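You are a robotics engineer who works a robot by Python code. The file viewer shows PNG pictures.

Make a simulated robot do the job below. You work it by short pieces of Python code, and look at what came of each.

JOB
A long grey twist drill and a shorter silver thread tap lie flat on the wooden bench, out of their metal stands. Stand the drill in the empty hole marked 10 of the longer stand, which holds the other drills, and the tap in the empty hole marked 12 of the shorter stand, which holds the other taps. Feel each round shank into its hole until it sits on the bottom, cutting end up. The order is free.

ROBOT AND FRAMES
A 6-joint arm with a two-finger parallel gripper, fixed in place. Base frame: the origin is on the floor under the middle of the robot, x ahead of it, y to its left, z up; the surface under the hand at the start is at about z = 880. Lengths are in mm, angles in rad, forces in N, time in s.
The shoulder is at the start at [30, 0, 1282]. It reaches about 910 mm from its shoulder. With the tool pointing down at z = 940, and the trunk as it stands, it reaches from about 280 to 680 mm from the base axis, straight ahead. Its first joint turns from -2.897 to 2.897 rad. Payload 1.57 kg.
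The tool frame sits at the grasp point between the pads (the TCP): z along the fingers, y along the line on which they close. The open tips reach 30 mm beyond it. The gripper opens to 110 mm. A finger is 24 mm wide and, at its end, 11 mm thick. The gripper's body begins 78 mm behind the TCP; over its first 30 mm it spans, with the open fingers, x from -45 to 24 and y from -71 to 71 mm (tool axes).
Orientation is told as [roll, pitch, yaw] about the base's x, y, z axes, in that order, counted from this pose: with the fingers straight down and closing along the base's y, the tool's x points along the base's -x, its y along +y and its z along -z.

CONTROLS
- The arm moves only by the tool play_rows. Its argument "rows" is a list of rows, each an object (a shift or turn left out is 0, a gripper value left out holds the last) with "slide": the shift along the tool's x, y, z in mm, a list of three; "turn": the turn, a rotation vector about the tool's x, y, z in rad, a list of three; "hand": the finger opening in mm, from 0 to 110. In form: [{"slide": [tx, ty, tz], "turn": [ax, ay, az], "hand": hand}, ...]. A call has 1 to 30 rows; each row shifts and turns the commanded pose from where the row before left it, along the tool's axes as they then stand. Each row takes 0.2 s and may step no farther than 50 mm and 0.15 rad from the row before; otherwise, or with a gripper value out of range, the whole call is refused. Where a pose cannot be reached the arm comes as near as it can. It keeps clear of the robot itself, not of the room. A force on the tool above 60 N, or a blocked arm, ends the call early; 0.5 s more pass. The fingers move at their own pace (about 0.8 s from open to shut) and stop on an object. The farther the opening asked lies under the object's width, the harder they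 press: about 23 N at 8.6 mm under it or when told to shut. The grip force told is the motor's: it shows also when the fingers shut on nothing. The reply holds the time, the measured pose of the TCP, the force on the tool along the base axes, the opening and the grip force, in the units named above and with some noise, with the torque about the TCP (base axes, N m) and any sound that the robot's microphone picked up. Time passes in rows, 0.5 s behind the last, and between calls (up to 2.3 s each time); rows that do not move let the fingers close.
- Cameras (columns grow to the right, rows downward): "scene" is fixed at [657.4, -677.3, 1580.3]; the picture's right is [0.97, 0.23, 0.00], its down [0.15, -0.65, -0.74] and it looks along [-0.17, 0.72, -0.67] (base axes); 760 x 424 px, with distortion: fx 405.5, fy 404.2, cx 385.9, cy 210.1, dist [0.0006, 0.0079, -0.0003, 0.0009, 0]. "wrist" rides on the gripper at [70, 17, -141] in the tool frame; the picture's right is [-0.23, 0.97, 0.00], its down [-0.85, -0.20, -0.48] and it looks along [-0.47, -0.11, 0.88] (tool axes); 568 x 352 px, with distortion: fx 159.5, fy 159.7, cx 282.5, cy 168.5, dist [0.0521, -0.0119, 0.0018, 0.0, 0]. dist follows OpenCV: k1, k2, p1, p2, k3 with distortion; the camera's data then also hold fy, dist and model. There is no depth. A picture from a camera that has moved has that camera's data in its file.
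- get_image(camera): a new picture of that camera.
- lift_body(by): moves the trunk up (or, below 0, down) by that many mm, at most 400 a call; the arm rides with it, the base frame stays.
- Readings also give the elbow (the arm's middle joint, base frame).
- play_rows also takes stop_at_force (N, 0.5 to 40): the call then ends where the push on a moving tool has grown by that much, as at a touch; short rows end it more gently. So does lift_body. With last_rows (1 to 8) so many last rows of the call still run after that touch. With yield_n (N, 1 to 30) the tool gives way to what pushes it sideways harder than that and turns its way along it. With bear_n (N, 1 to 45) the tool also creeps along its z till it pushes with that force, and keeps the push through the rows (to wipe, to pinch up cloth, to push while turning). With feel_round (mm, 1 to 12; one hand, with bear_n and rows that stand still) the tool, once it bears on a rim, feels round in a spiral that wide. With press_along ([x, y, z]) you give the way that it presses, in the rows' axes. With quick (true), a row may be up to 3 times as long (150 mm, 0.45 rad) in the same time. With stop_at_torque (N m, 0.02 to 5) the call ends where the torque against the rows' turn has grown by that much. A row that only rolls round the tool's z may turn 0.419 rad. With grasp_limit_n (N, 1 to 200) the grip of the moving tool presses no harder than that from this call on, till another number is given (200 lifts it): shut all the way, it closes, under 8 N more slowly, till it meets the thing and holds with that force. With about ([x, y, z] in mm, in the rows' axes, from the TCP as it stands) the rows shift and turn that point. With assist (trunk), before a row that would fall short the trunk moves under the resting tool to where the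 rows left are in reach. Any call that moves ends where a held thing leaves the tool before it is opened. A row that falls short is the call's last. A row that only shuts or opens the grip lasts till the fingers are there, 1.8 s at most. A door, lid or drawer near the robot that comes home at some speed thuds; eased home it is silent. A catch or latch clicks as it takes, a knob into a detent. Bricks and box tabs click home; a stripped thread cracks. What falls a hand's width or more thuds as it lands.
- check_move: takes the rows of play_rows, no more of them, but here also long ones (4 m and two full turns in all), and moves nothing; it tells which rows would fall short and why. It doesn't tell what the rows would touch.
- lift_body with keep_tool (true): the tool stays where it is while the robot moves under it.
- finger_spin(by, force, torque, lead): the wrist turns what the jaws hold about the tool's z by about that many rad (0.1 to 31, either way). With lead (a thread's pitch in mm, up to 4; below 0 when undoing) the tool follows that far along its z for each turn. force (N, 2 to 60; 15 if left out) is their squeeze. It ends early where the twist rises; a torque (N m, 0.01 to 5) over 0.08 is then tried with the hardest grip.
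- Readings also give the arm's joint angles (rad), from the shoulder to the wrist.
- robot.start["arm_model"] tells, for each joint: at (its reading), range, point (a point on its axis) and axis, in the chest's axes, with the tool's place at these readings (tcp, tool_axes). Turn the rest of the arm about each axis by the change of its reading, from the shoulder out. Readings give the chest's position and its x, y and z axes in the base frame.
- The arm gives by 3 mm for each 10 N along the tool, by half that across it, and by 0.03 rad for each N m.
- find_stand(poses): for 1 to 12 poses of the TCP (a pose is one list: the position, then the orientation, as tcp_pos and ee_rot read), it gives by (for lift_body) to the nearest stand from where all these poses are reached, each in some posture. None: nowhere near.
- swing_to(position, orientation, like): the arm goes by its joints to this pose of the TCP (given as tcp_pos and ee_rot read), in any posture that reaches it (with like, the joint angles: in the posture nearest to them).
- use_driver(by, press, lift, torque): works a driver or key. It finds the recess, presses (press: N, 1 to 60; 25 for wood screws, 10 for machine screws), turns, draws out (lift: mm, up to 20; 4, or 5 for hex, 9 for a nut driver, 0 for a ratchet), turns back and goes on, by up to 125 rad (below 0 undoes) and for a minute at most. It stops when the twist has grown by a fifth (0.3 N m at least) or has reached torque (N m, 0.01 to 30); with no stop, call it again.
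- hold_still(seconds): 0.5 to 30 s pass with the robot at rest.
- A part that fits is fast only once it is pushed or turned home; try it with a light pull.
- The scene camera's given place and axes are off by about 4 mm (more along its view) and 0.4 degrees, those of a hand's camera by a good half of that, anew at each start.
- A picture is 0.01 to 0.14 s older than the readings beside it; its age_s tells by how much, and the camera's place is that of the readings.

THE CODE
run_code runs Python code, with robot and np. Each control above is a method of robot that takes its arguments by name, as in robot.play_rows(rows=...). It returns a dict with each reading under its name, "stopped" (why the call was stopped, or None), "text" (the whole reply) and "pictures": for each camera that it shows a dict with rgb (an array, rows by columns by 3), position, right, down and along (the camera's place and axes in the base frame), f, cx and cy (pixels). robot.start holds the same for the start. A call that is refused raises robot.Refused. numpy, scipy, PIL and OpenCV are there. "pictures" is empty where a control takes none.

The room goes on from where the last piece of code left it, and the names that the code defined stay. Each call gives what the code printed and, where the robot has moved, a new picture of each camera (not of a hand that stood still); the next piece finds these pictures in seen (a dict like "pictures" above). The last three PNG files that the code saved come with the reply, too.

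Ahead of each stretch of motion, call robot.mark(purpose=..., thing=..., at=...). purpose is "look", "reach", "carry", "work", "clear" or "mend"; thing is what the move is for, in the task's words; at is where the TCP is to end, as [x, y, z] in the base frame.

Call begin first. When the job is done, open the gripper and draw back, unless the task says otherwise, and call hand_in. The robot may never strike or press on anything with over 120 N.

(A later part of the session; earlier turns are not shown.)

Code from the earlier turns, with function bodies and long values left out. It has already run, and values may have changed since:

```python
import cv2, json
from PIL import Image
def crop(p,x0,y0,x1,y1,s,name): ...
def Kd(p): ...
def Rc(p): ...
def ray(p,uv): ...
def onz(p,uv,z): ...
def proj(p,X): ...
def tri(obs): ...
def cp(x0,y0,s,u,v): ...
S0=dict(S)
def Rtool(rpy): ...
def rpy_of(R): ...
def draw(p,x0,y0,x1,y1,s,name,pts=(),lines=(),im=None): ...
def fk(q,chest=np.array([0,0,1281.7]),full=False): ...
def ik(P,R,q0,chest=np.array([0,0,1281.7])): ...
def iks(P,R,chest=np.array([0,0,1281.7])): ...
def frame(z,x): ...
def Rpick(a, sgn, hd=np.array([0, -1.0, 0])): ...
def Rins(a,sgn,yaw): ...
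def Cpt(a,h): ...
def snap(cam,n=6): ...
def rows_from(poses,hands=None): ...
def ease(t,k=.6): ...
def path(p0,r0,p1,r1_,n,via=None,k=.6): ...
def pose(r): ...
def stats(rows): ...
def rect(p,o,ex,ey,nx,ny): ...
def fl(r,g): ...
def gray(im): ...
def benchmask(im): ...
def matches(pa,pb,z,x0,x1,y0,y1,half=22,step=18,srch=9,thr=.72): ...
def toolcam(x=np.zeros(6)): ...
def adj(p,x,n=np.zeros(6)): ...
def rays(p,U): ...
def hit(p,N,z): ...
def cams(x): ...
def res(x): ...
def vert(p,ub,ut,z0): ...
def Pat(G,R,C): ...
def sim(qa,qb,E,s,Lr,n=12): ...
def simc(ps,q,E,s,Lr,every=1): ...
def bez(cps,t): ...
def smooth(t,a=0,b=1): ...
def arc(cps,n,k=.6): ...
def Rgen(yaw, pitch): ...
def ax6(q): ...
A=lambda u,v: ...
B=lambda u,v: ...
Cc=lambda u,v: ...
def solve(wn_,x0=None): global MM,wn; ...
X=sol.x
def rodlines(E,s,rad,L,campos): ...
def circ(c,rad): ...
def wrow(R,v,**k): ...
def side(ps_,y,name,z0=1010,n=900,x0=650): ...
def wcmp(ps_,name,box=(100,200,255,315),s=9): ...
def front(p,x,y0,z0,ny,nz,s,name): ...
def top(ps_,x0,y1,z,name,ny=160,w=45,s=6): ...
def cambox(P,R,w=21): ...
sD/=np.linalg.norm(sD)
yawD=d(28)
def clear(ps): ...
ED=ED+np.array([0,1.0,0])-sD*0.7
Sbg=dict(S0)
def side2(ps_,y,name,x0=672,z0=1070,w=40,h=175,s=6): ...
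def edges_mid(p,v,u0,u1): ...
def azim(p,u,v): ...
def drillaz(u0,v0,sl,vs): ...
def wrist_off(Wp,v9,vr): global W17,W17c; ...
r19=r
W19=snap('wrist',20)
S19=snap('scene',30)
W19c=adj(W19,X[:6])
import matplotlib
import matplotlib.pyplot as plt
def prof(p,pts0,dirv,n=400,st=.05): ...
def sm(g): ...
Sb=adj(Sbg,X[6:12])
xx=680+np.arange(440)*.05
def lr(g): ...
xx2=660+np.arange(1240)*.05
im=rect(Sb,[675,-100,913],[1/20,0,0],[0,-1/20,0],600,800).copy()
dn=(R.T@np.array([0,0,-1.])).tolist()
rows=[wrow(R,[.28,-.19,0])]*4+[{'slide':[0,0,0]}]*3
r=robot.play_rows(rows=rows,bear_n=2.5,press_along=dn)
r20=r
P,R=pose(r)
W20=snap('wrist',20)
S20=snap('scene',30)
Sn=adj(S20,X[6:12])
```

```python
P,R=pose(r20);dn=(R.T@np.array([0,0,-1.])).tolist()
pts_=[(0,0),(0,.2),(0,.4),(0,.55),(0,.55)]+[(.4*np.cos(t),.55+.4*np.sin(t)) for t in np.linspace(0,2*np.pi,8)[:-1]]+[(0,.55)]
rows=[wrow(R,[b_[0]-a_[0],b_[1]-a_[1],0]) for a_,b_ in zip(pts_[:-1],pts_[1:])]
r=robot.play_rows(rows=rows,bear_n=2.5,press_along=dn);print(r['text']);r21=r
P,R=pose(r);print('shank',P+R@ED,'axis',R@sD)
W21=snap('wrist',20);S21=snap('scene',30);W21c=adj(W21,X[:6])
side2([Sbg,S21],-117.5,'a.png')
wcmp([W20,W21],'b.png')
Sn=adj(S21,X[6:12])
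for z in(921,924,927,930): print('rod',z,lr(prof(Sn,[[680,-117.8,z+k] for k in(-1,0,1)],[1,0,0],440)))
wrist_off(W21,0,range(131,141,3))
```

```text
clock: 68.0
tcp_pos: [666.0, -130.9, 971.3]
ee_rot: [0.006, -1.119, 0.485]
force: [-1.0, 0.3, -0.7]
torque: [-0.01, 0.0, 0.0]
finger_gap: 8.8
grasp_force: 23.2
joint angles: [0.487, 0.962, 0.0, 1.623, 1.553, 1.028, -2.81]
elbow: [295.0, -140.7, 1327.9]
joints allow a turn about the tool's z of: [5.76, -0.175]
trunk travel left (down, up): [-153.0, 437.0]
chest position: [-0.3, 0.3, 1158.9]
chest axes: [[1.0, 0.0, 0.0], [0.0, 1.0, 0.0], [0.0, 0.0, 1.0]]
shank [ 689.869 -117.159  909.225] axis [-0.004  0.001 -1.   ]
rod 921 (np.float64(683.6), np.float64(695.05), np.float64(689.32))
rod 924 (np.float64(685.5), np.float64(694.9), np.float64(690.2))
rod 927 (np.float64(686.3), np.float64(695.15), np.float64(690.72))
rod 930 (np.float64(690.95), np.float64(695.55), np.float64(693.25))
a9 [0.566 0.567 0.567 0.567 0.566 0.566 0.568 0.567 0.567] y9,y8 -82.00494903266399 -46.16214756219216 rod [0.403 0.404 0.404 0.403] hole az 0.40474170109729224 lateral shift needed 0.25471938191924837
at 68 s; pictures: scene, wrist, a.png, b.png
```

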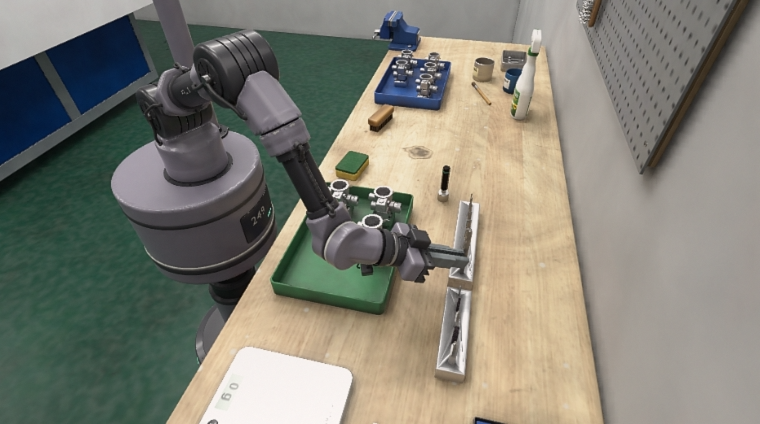

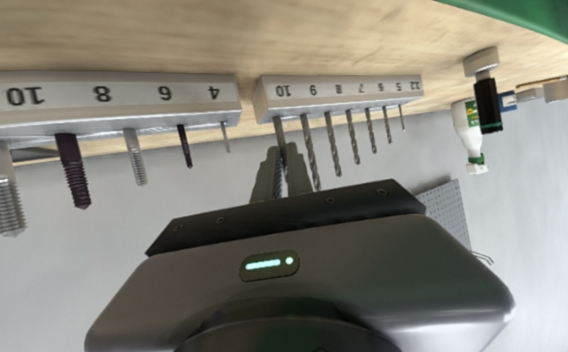

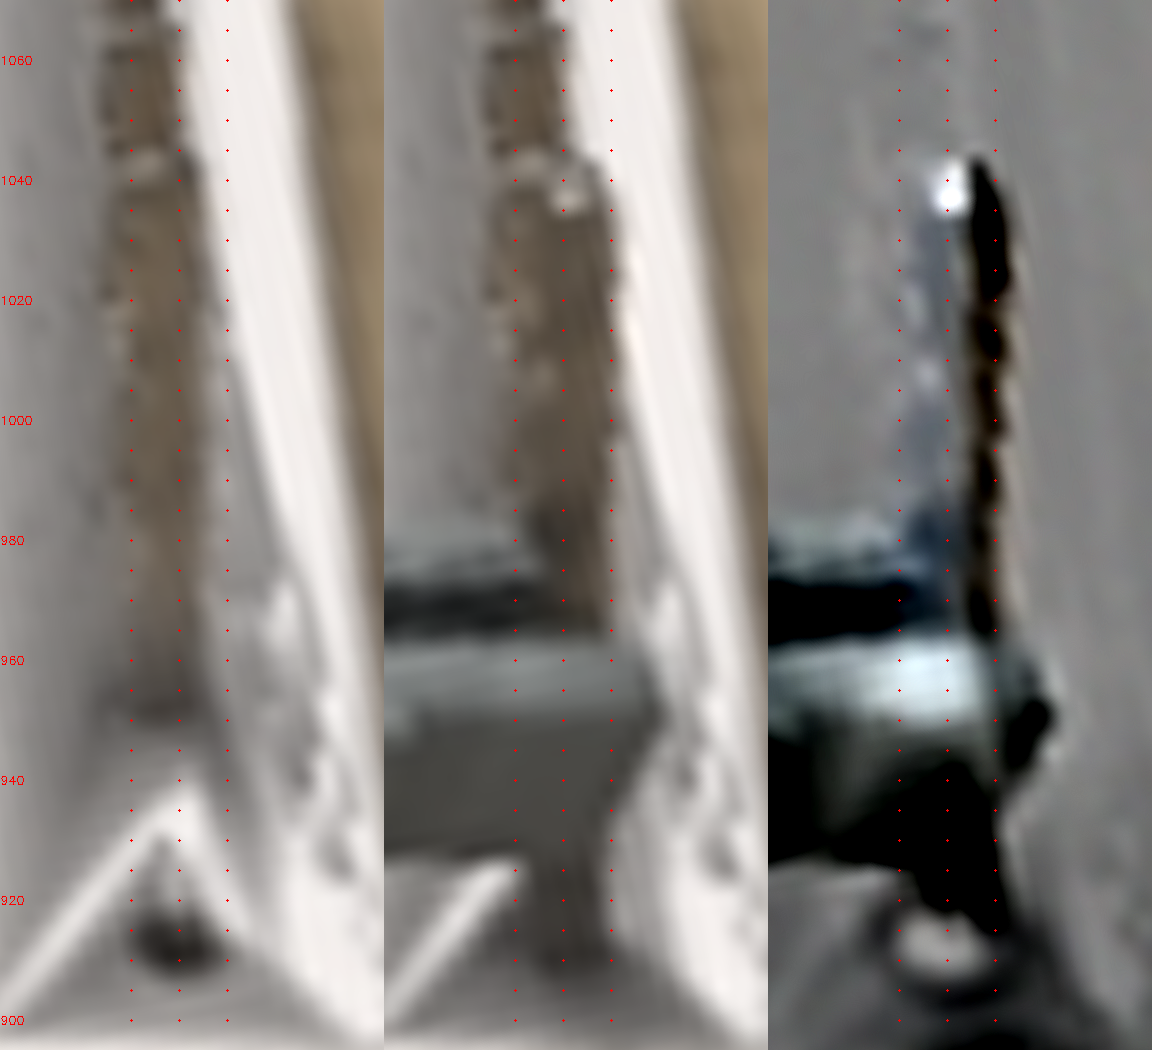

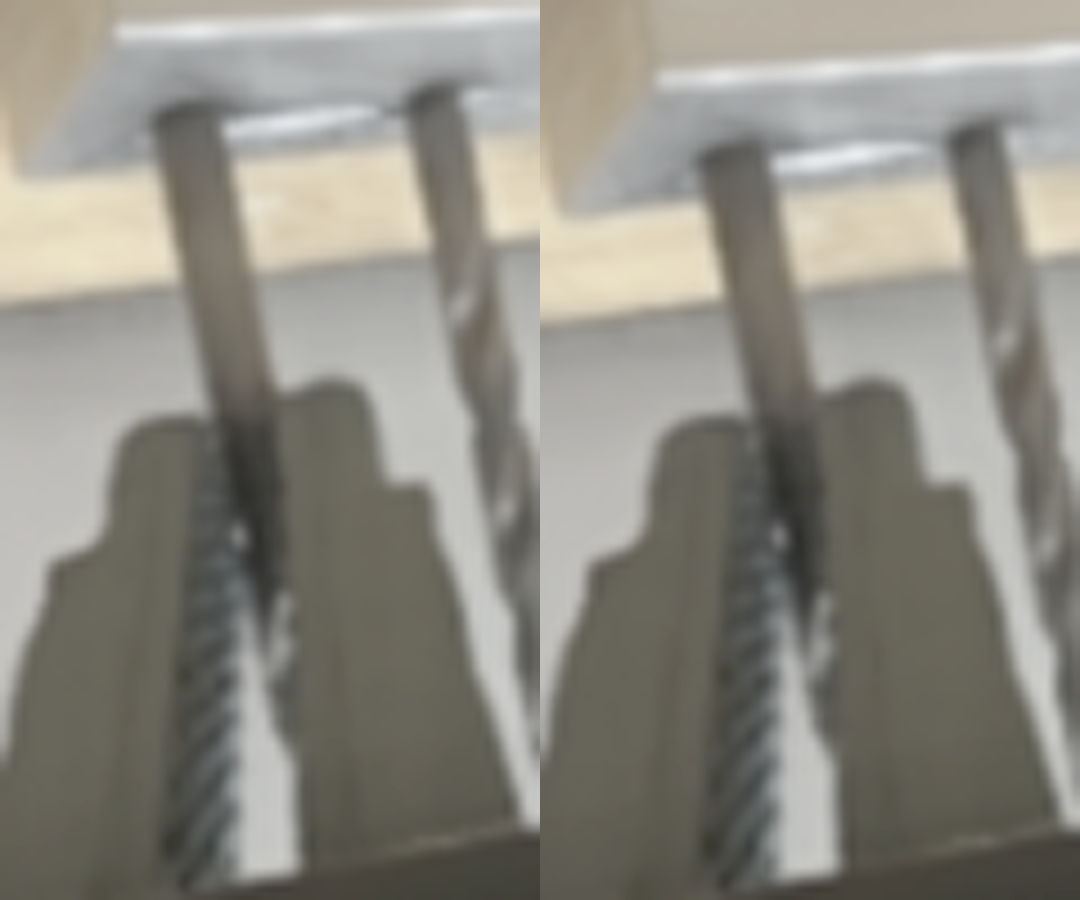

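```python
P,R=pose(r21);print('finger corner',P+R@np.array([12,0,30.]))
rows=[wrow(R,[-.12,0,-1.5])]*3+[wrow(R,[0,0,-2])]*7+[wrow(R,[0,0,-1.2])]*9
r=robot.play_rows(rows=rows,stop_at_force=3.5,grasp_limit_n=8);print(r['text']);r22=r
P,R=pose(r);print('shank',P+R@ED,'axis',R@sD,'finger corner',P+R@np.array([12,0,30.]),'cam',P+R@np.array([95,17,-160]))
W22=snap('wrist',20);S22=snap('scene',20);W22c=adj(W22,X[:6])
side2([Sbg,S22],-117.5,'a.png')
wcmp([W21,W22],'b.png')
```

```text
finger corner [ 685.158 -120.601  947.407]
clock: 71.9
tcp_pos: [665.4, -130.9, 947.6]
ee_rot: [0.004, -1.119, 0.485]
force: [0.5, 0.1, 0.0]
torque: [0.02, 0.01, 0.01]
finger_gap: 9.5
grasp_force: 7.9
joint angles: [0.487, 1.016, 0.0, 1.604, 1.578, 1.04, -2.857]
elbow: [305.5, -144.1, 1308.6]
joints allow a turn about the tool's z of: [5.76, 0.0]
trunk travel left (down, up): [-153.0, 437.0]
chest position: [-0.3, 0.3, 1158.9]
chest axes: [[1.0, 0.0, 0.0], [0.0, 1.0, 0.0], [0.0, 0.0, 1.0]]
stopped in row 17: the force on the tool changed by as much as was asked; the commanded pose now lies on the row's line, as far along as the tool got
shank [ 689.319 -117.25   885.524] axis [-0.003  0.    -1.   ] finger corner [ 684.586 -120.653  923.707] cam [ 493.682 -202.9    932.014]
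at 72 s; pictures: scene, wrist, a.png, b.png
```

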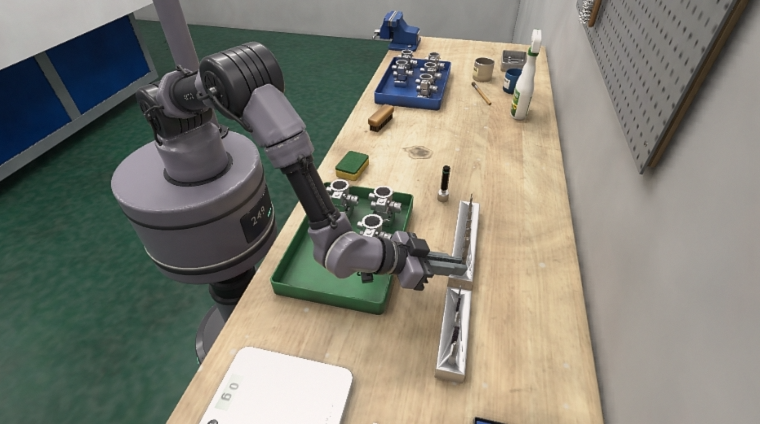

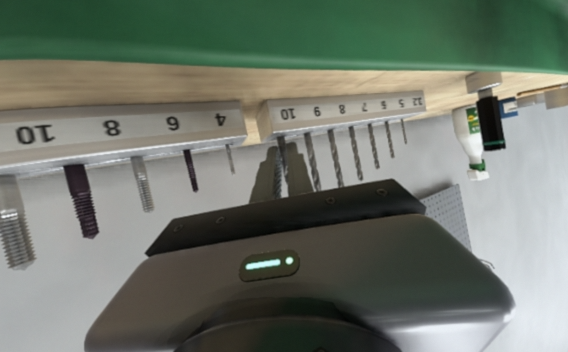

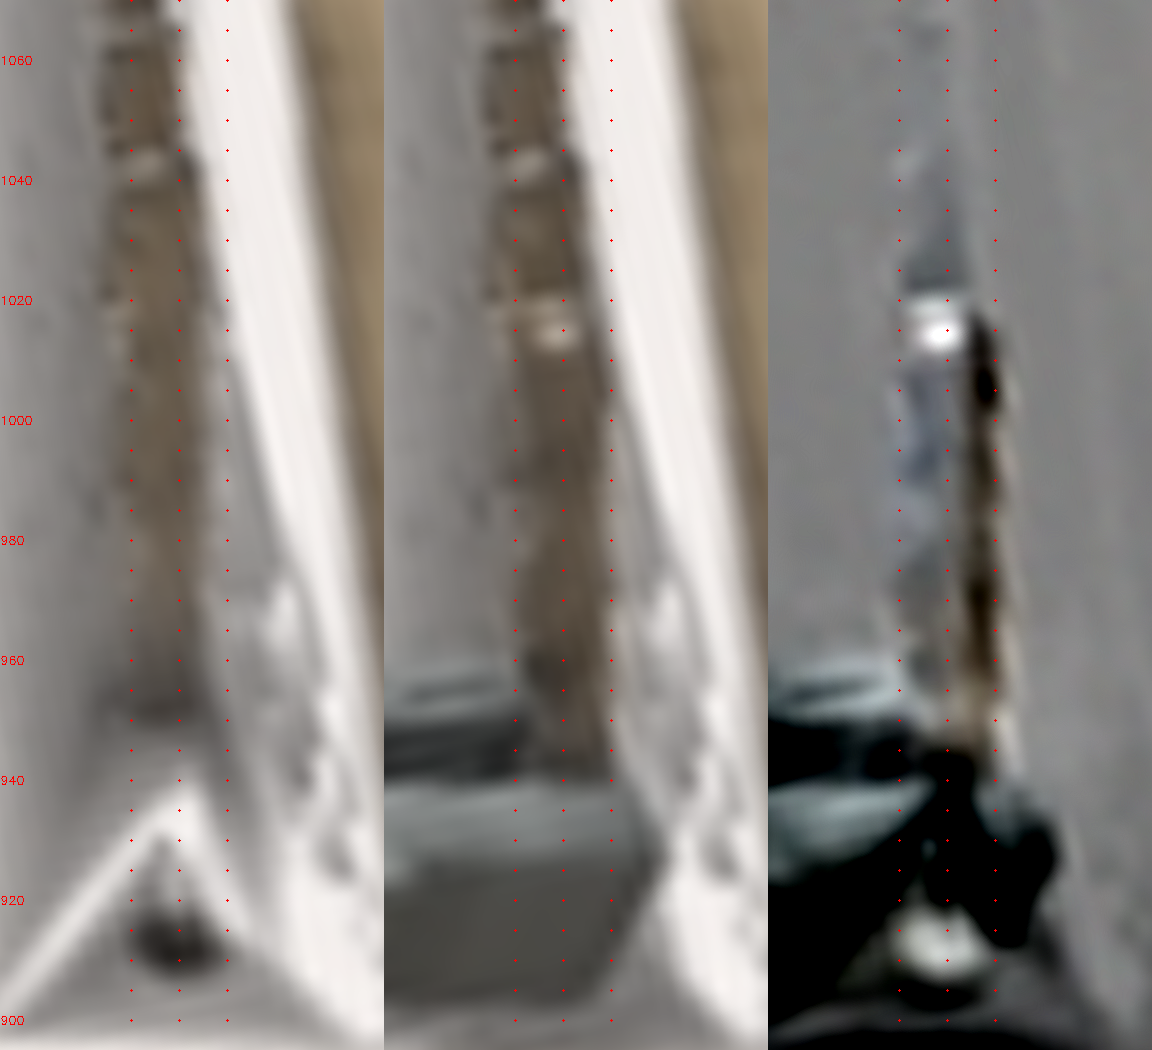

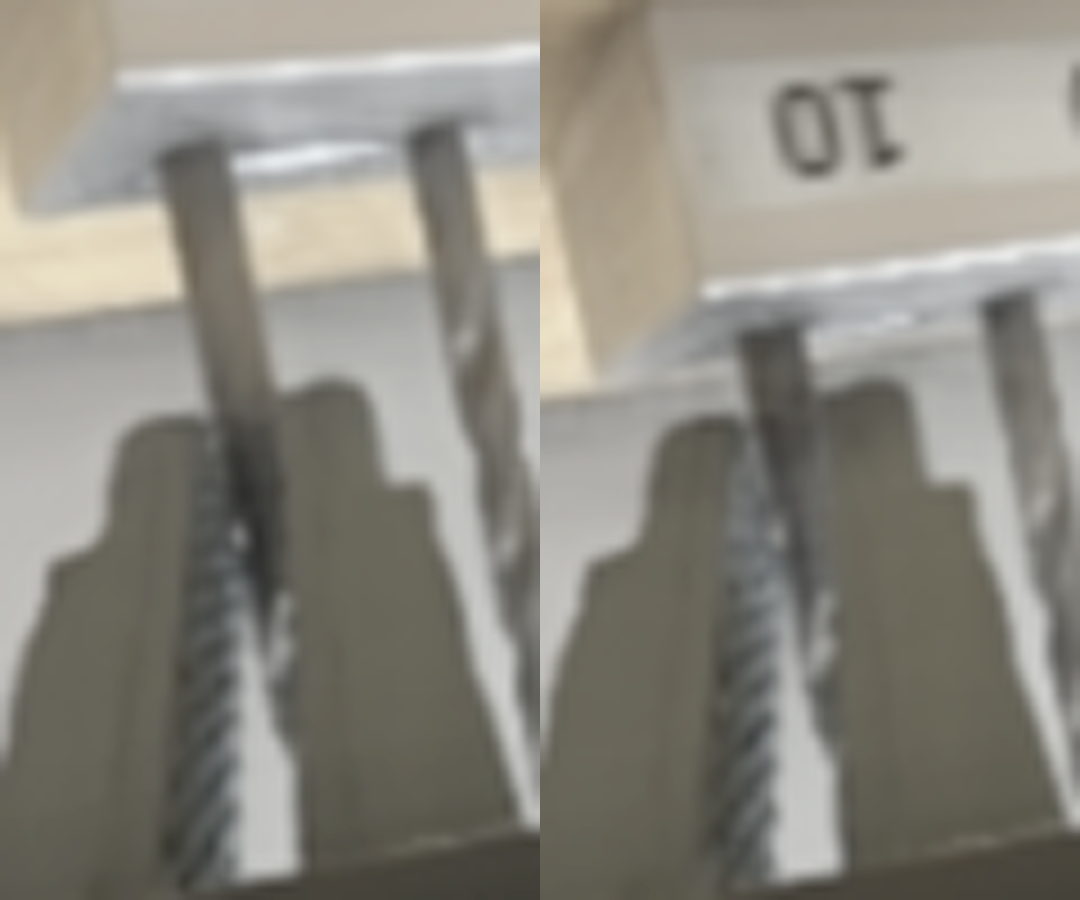

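```python
P,R=pose(r22);hd=np.array([np.cos(yawD),np.sin(yawD),0])
Pe=P-hd*105+[0,0,115]
pp=arc([P,P-hd*45+[0,0,24],Pe],8,k=.8)
ps=[(p,R) for p in pp]
clear(ps);print();qs=simc(ps,np.array(r22['joint angles']),ED,sD,0,every=2)
rows=[{'hand':22}]+rows_from(ps,[22,22,22,22,40,60,80,80,80])
c=robot.check_move(rows=rows);print(c['text'])
if 'every row' in c['text']:
    robot.mark(purpose='clear',thing='twist drill',at=Pe.tolist())
    r=robot.play_rows(rows=rows);print(r['text']);r23=r
    W23=snap('wrist',16);S23=snap('scene',16);W23c=adj(W23,X[:6])
    front(W23c,690.8,130,1050,490,190,2.6,'a.png')
    Image.fromarray(np.hstack([cv2.resize(p['rgb'][150:400,410:510],None,fx=4,fy=4,interpolation=cv2.INTER_CUBIC) for p in(S0,S23)])).save('b.png')
    Image.fromarray(np.clip(3*np.abs(S23['rgb'].astype(int)-S0['rgb']),0,255).astype(np.uint8)).resize((1330,742)).save('c.png')
```

```text
carb1 (np.float64(171.9), 2); carb2 (np.float64(118.3), 0); carb3 (np.float64(28.9), 0); black (np.float64(233.5), 0); drill9 (np.float64(15.6), 0); drill8 (np.float64(51.3), 0); tap4 (np.float64(28.4), 0); tap6 (np.float64(59.5), 2); tap8 (np.float64(60.6), 0); tap10 (np.float64(78.7), 0); 
0 [ 0.486  1.013  1.604  1.577  1.039 -2.855] 0.000 tcp [ 665. -131.  948.] shank [ 689. -117.  886.] tip [ 689. -117.  886.] cam [ 494. -203.  932.]
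2 [ 0.524  0.955  1.674  1.541  1.065 -2.871] 0.000 tcp [ 645. -142.  963.] shank [ 669. -128.  901.] tip [ 669. -128.  901.] cam [ 474. -214.  948.]
4 [ 0.589  0.839  1.776  1.459  1.099 -2.856] 0.000 tcp [ 614. -158.  999.] shank [ 638. -145.  937.] tip [ 638. -145.  937.] cam [ 442. -230.  984.]
6 [ 0.649  0.722  1.847  1.362  1.128 -2.803] 0.000 tcp [ 586. -173. 1040.] shank [ 610. -159.  978.] tip [ 610. -159.  978.] cam [ 415. -245. 1024.]
8 [ 0.68   0.66   1.873  1.305  1.146 -2.764] 0.000 tcp [ 573. -180. 1063.] shank [ 597. -167. 1001.] tip [ 597. -167. 1001.] cam [ 401. -252. 1047.]
max dq [0.033 0.062 0.    0.052 0.049 0.018 0.029]
every row is in reach
clock: 74.6
tcp_pos: [572.9, -180.5, 1060.4]
ee_rot: [0.002, -1.12, 0.482]
force: [-0.3, -0.2, -1.1]
torque: [-0.03, 0.0, -0.02]
finger_gap: 80.2
grasp_force: 0.0
joint angles: [0.681, 0.661, 0.0, 1.881, 1.318, 1.147, -2.779]
elbow: [215.4, -149.8, 1409.4]
joints allow a turn about the tool's z of: [5.76, -0.175]
trunk travel left (down, up): [-153.0, 437.0]
chest position: [-0.2, 0.3, 1158.9]
chest axes: [[1.0, 0.0, -0.0001], [0.0, 1.0, 0.0], [0.0001, 0.0, 1.0]]
at 75 s; pictures: scene, wrist, a.png, b.png, c.png
```

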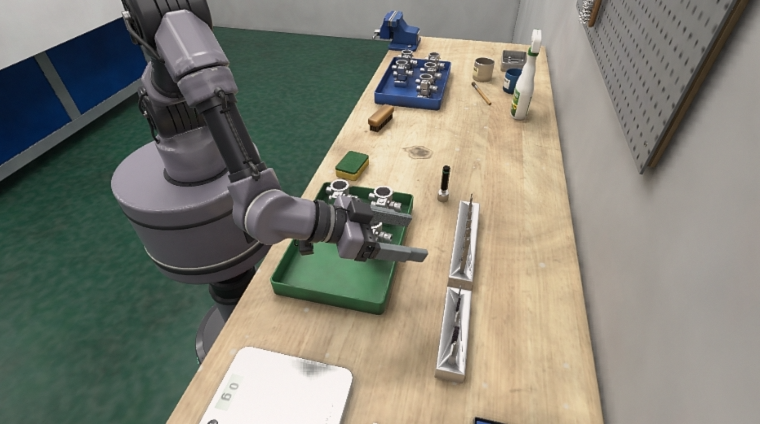

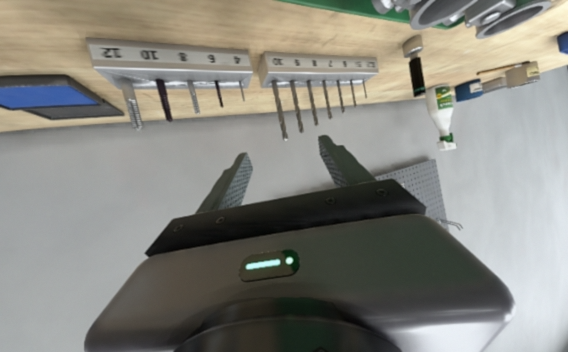

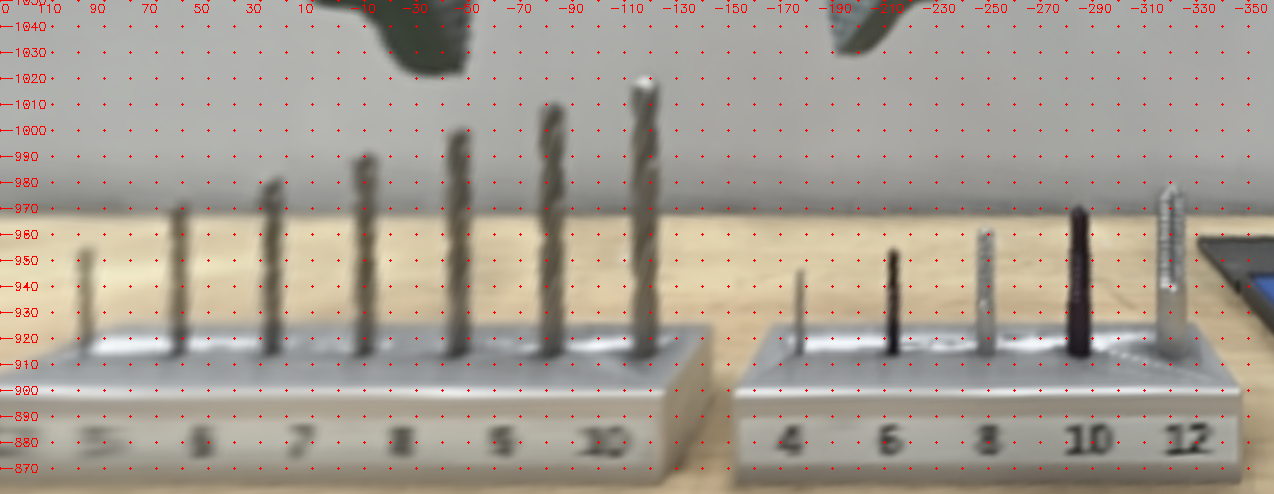

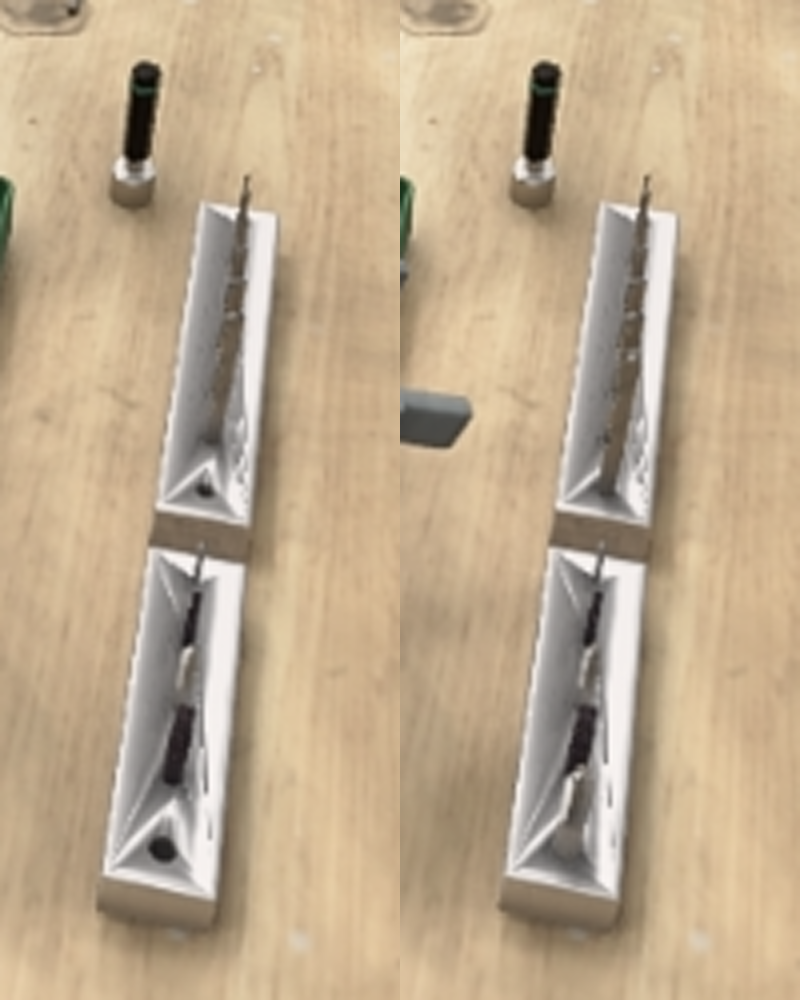

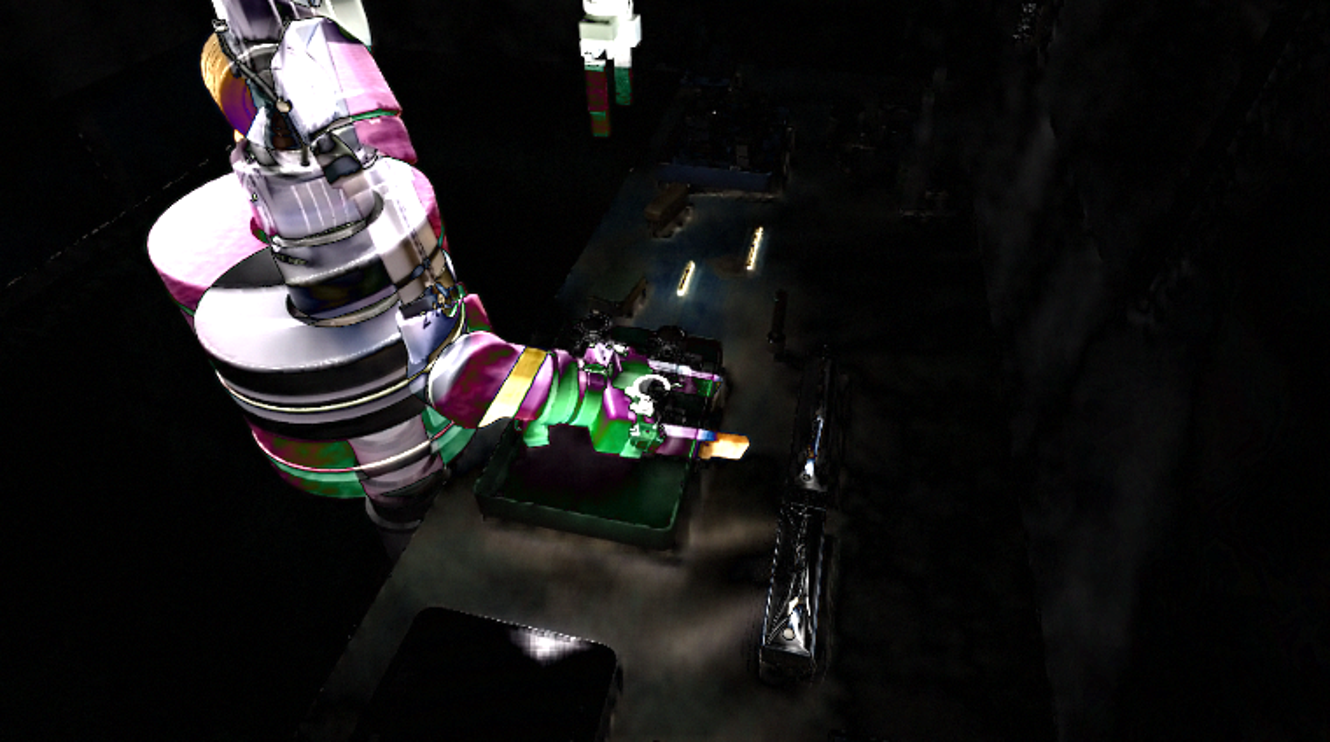

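Request:
hand_in()

```text
Handed in.
```

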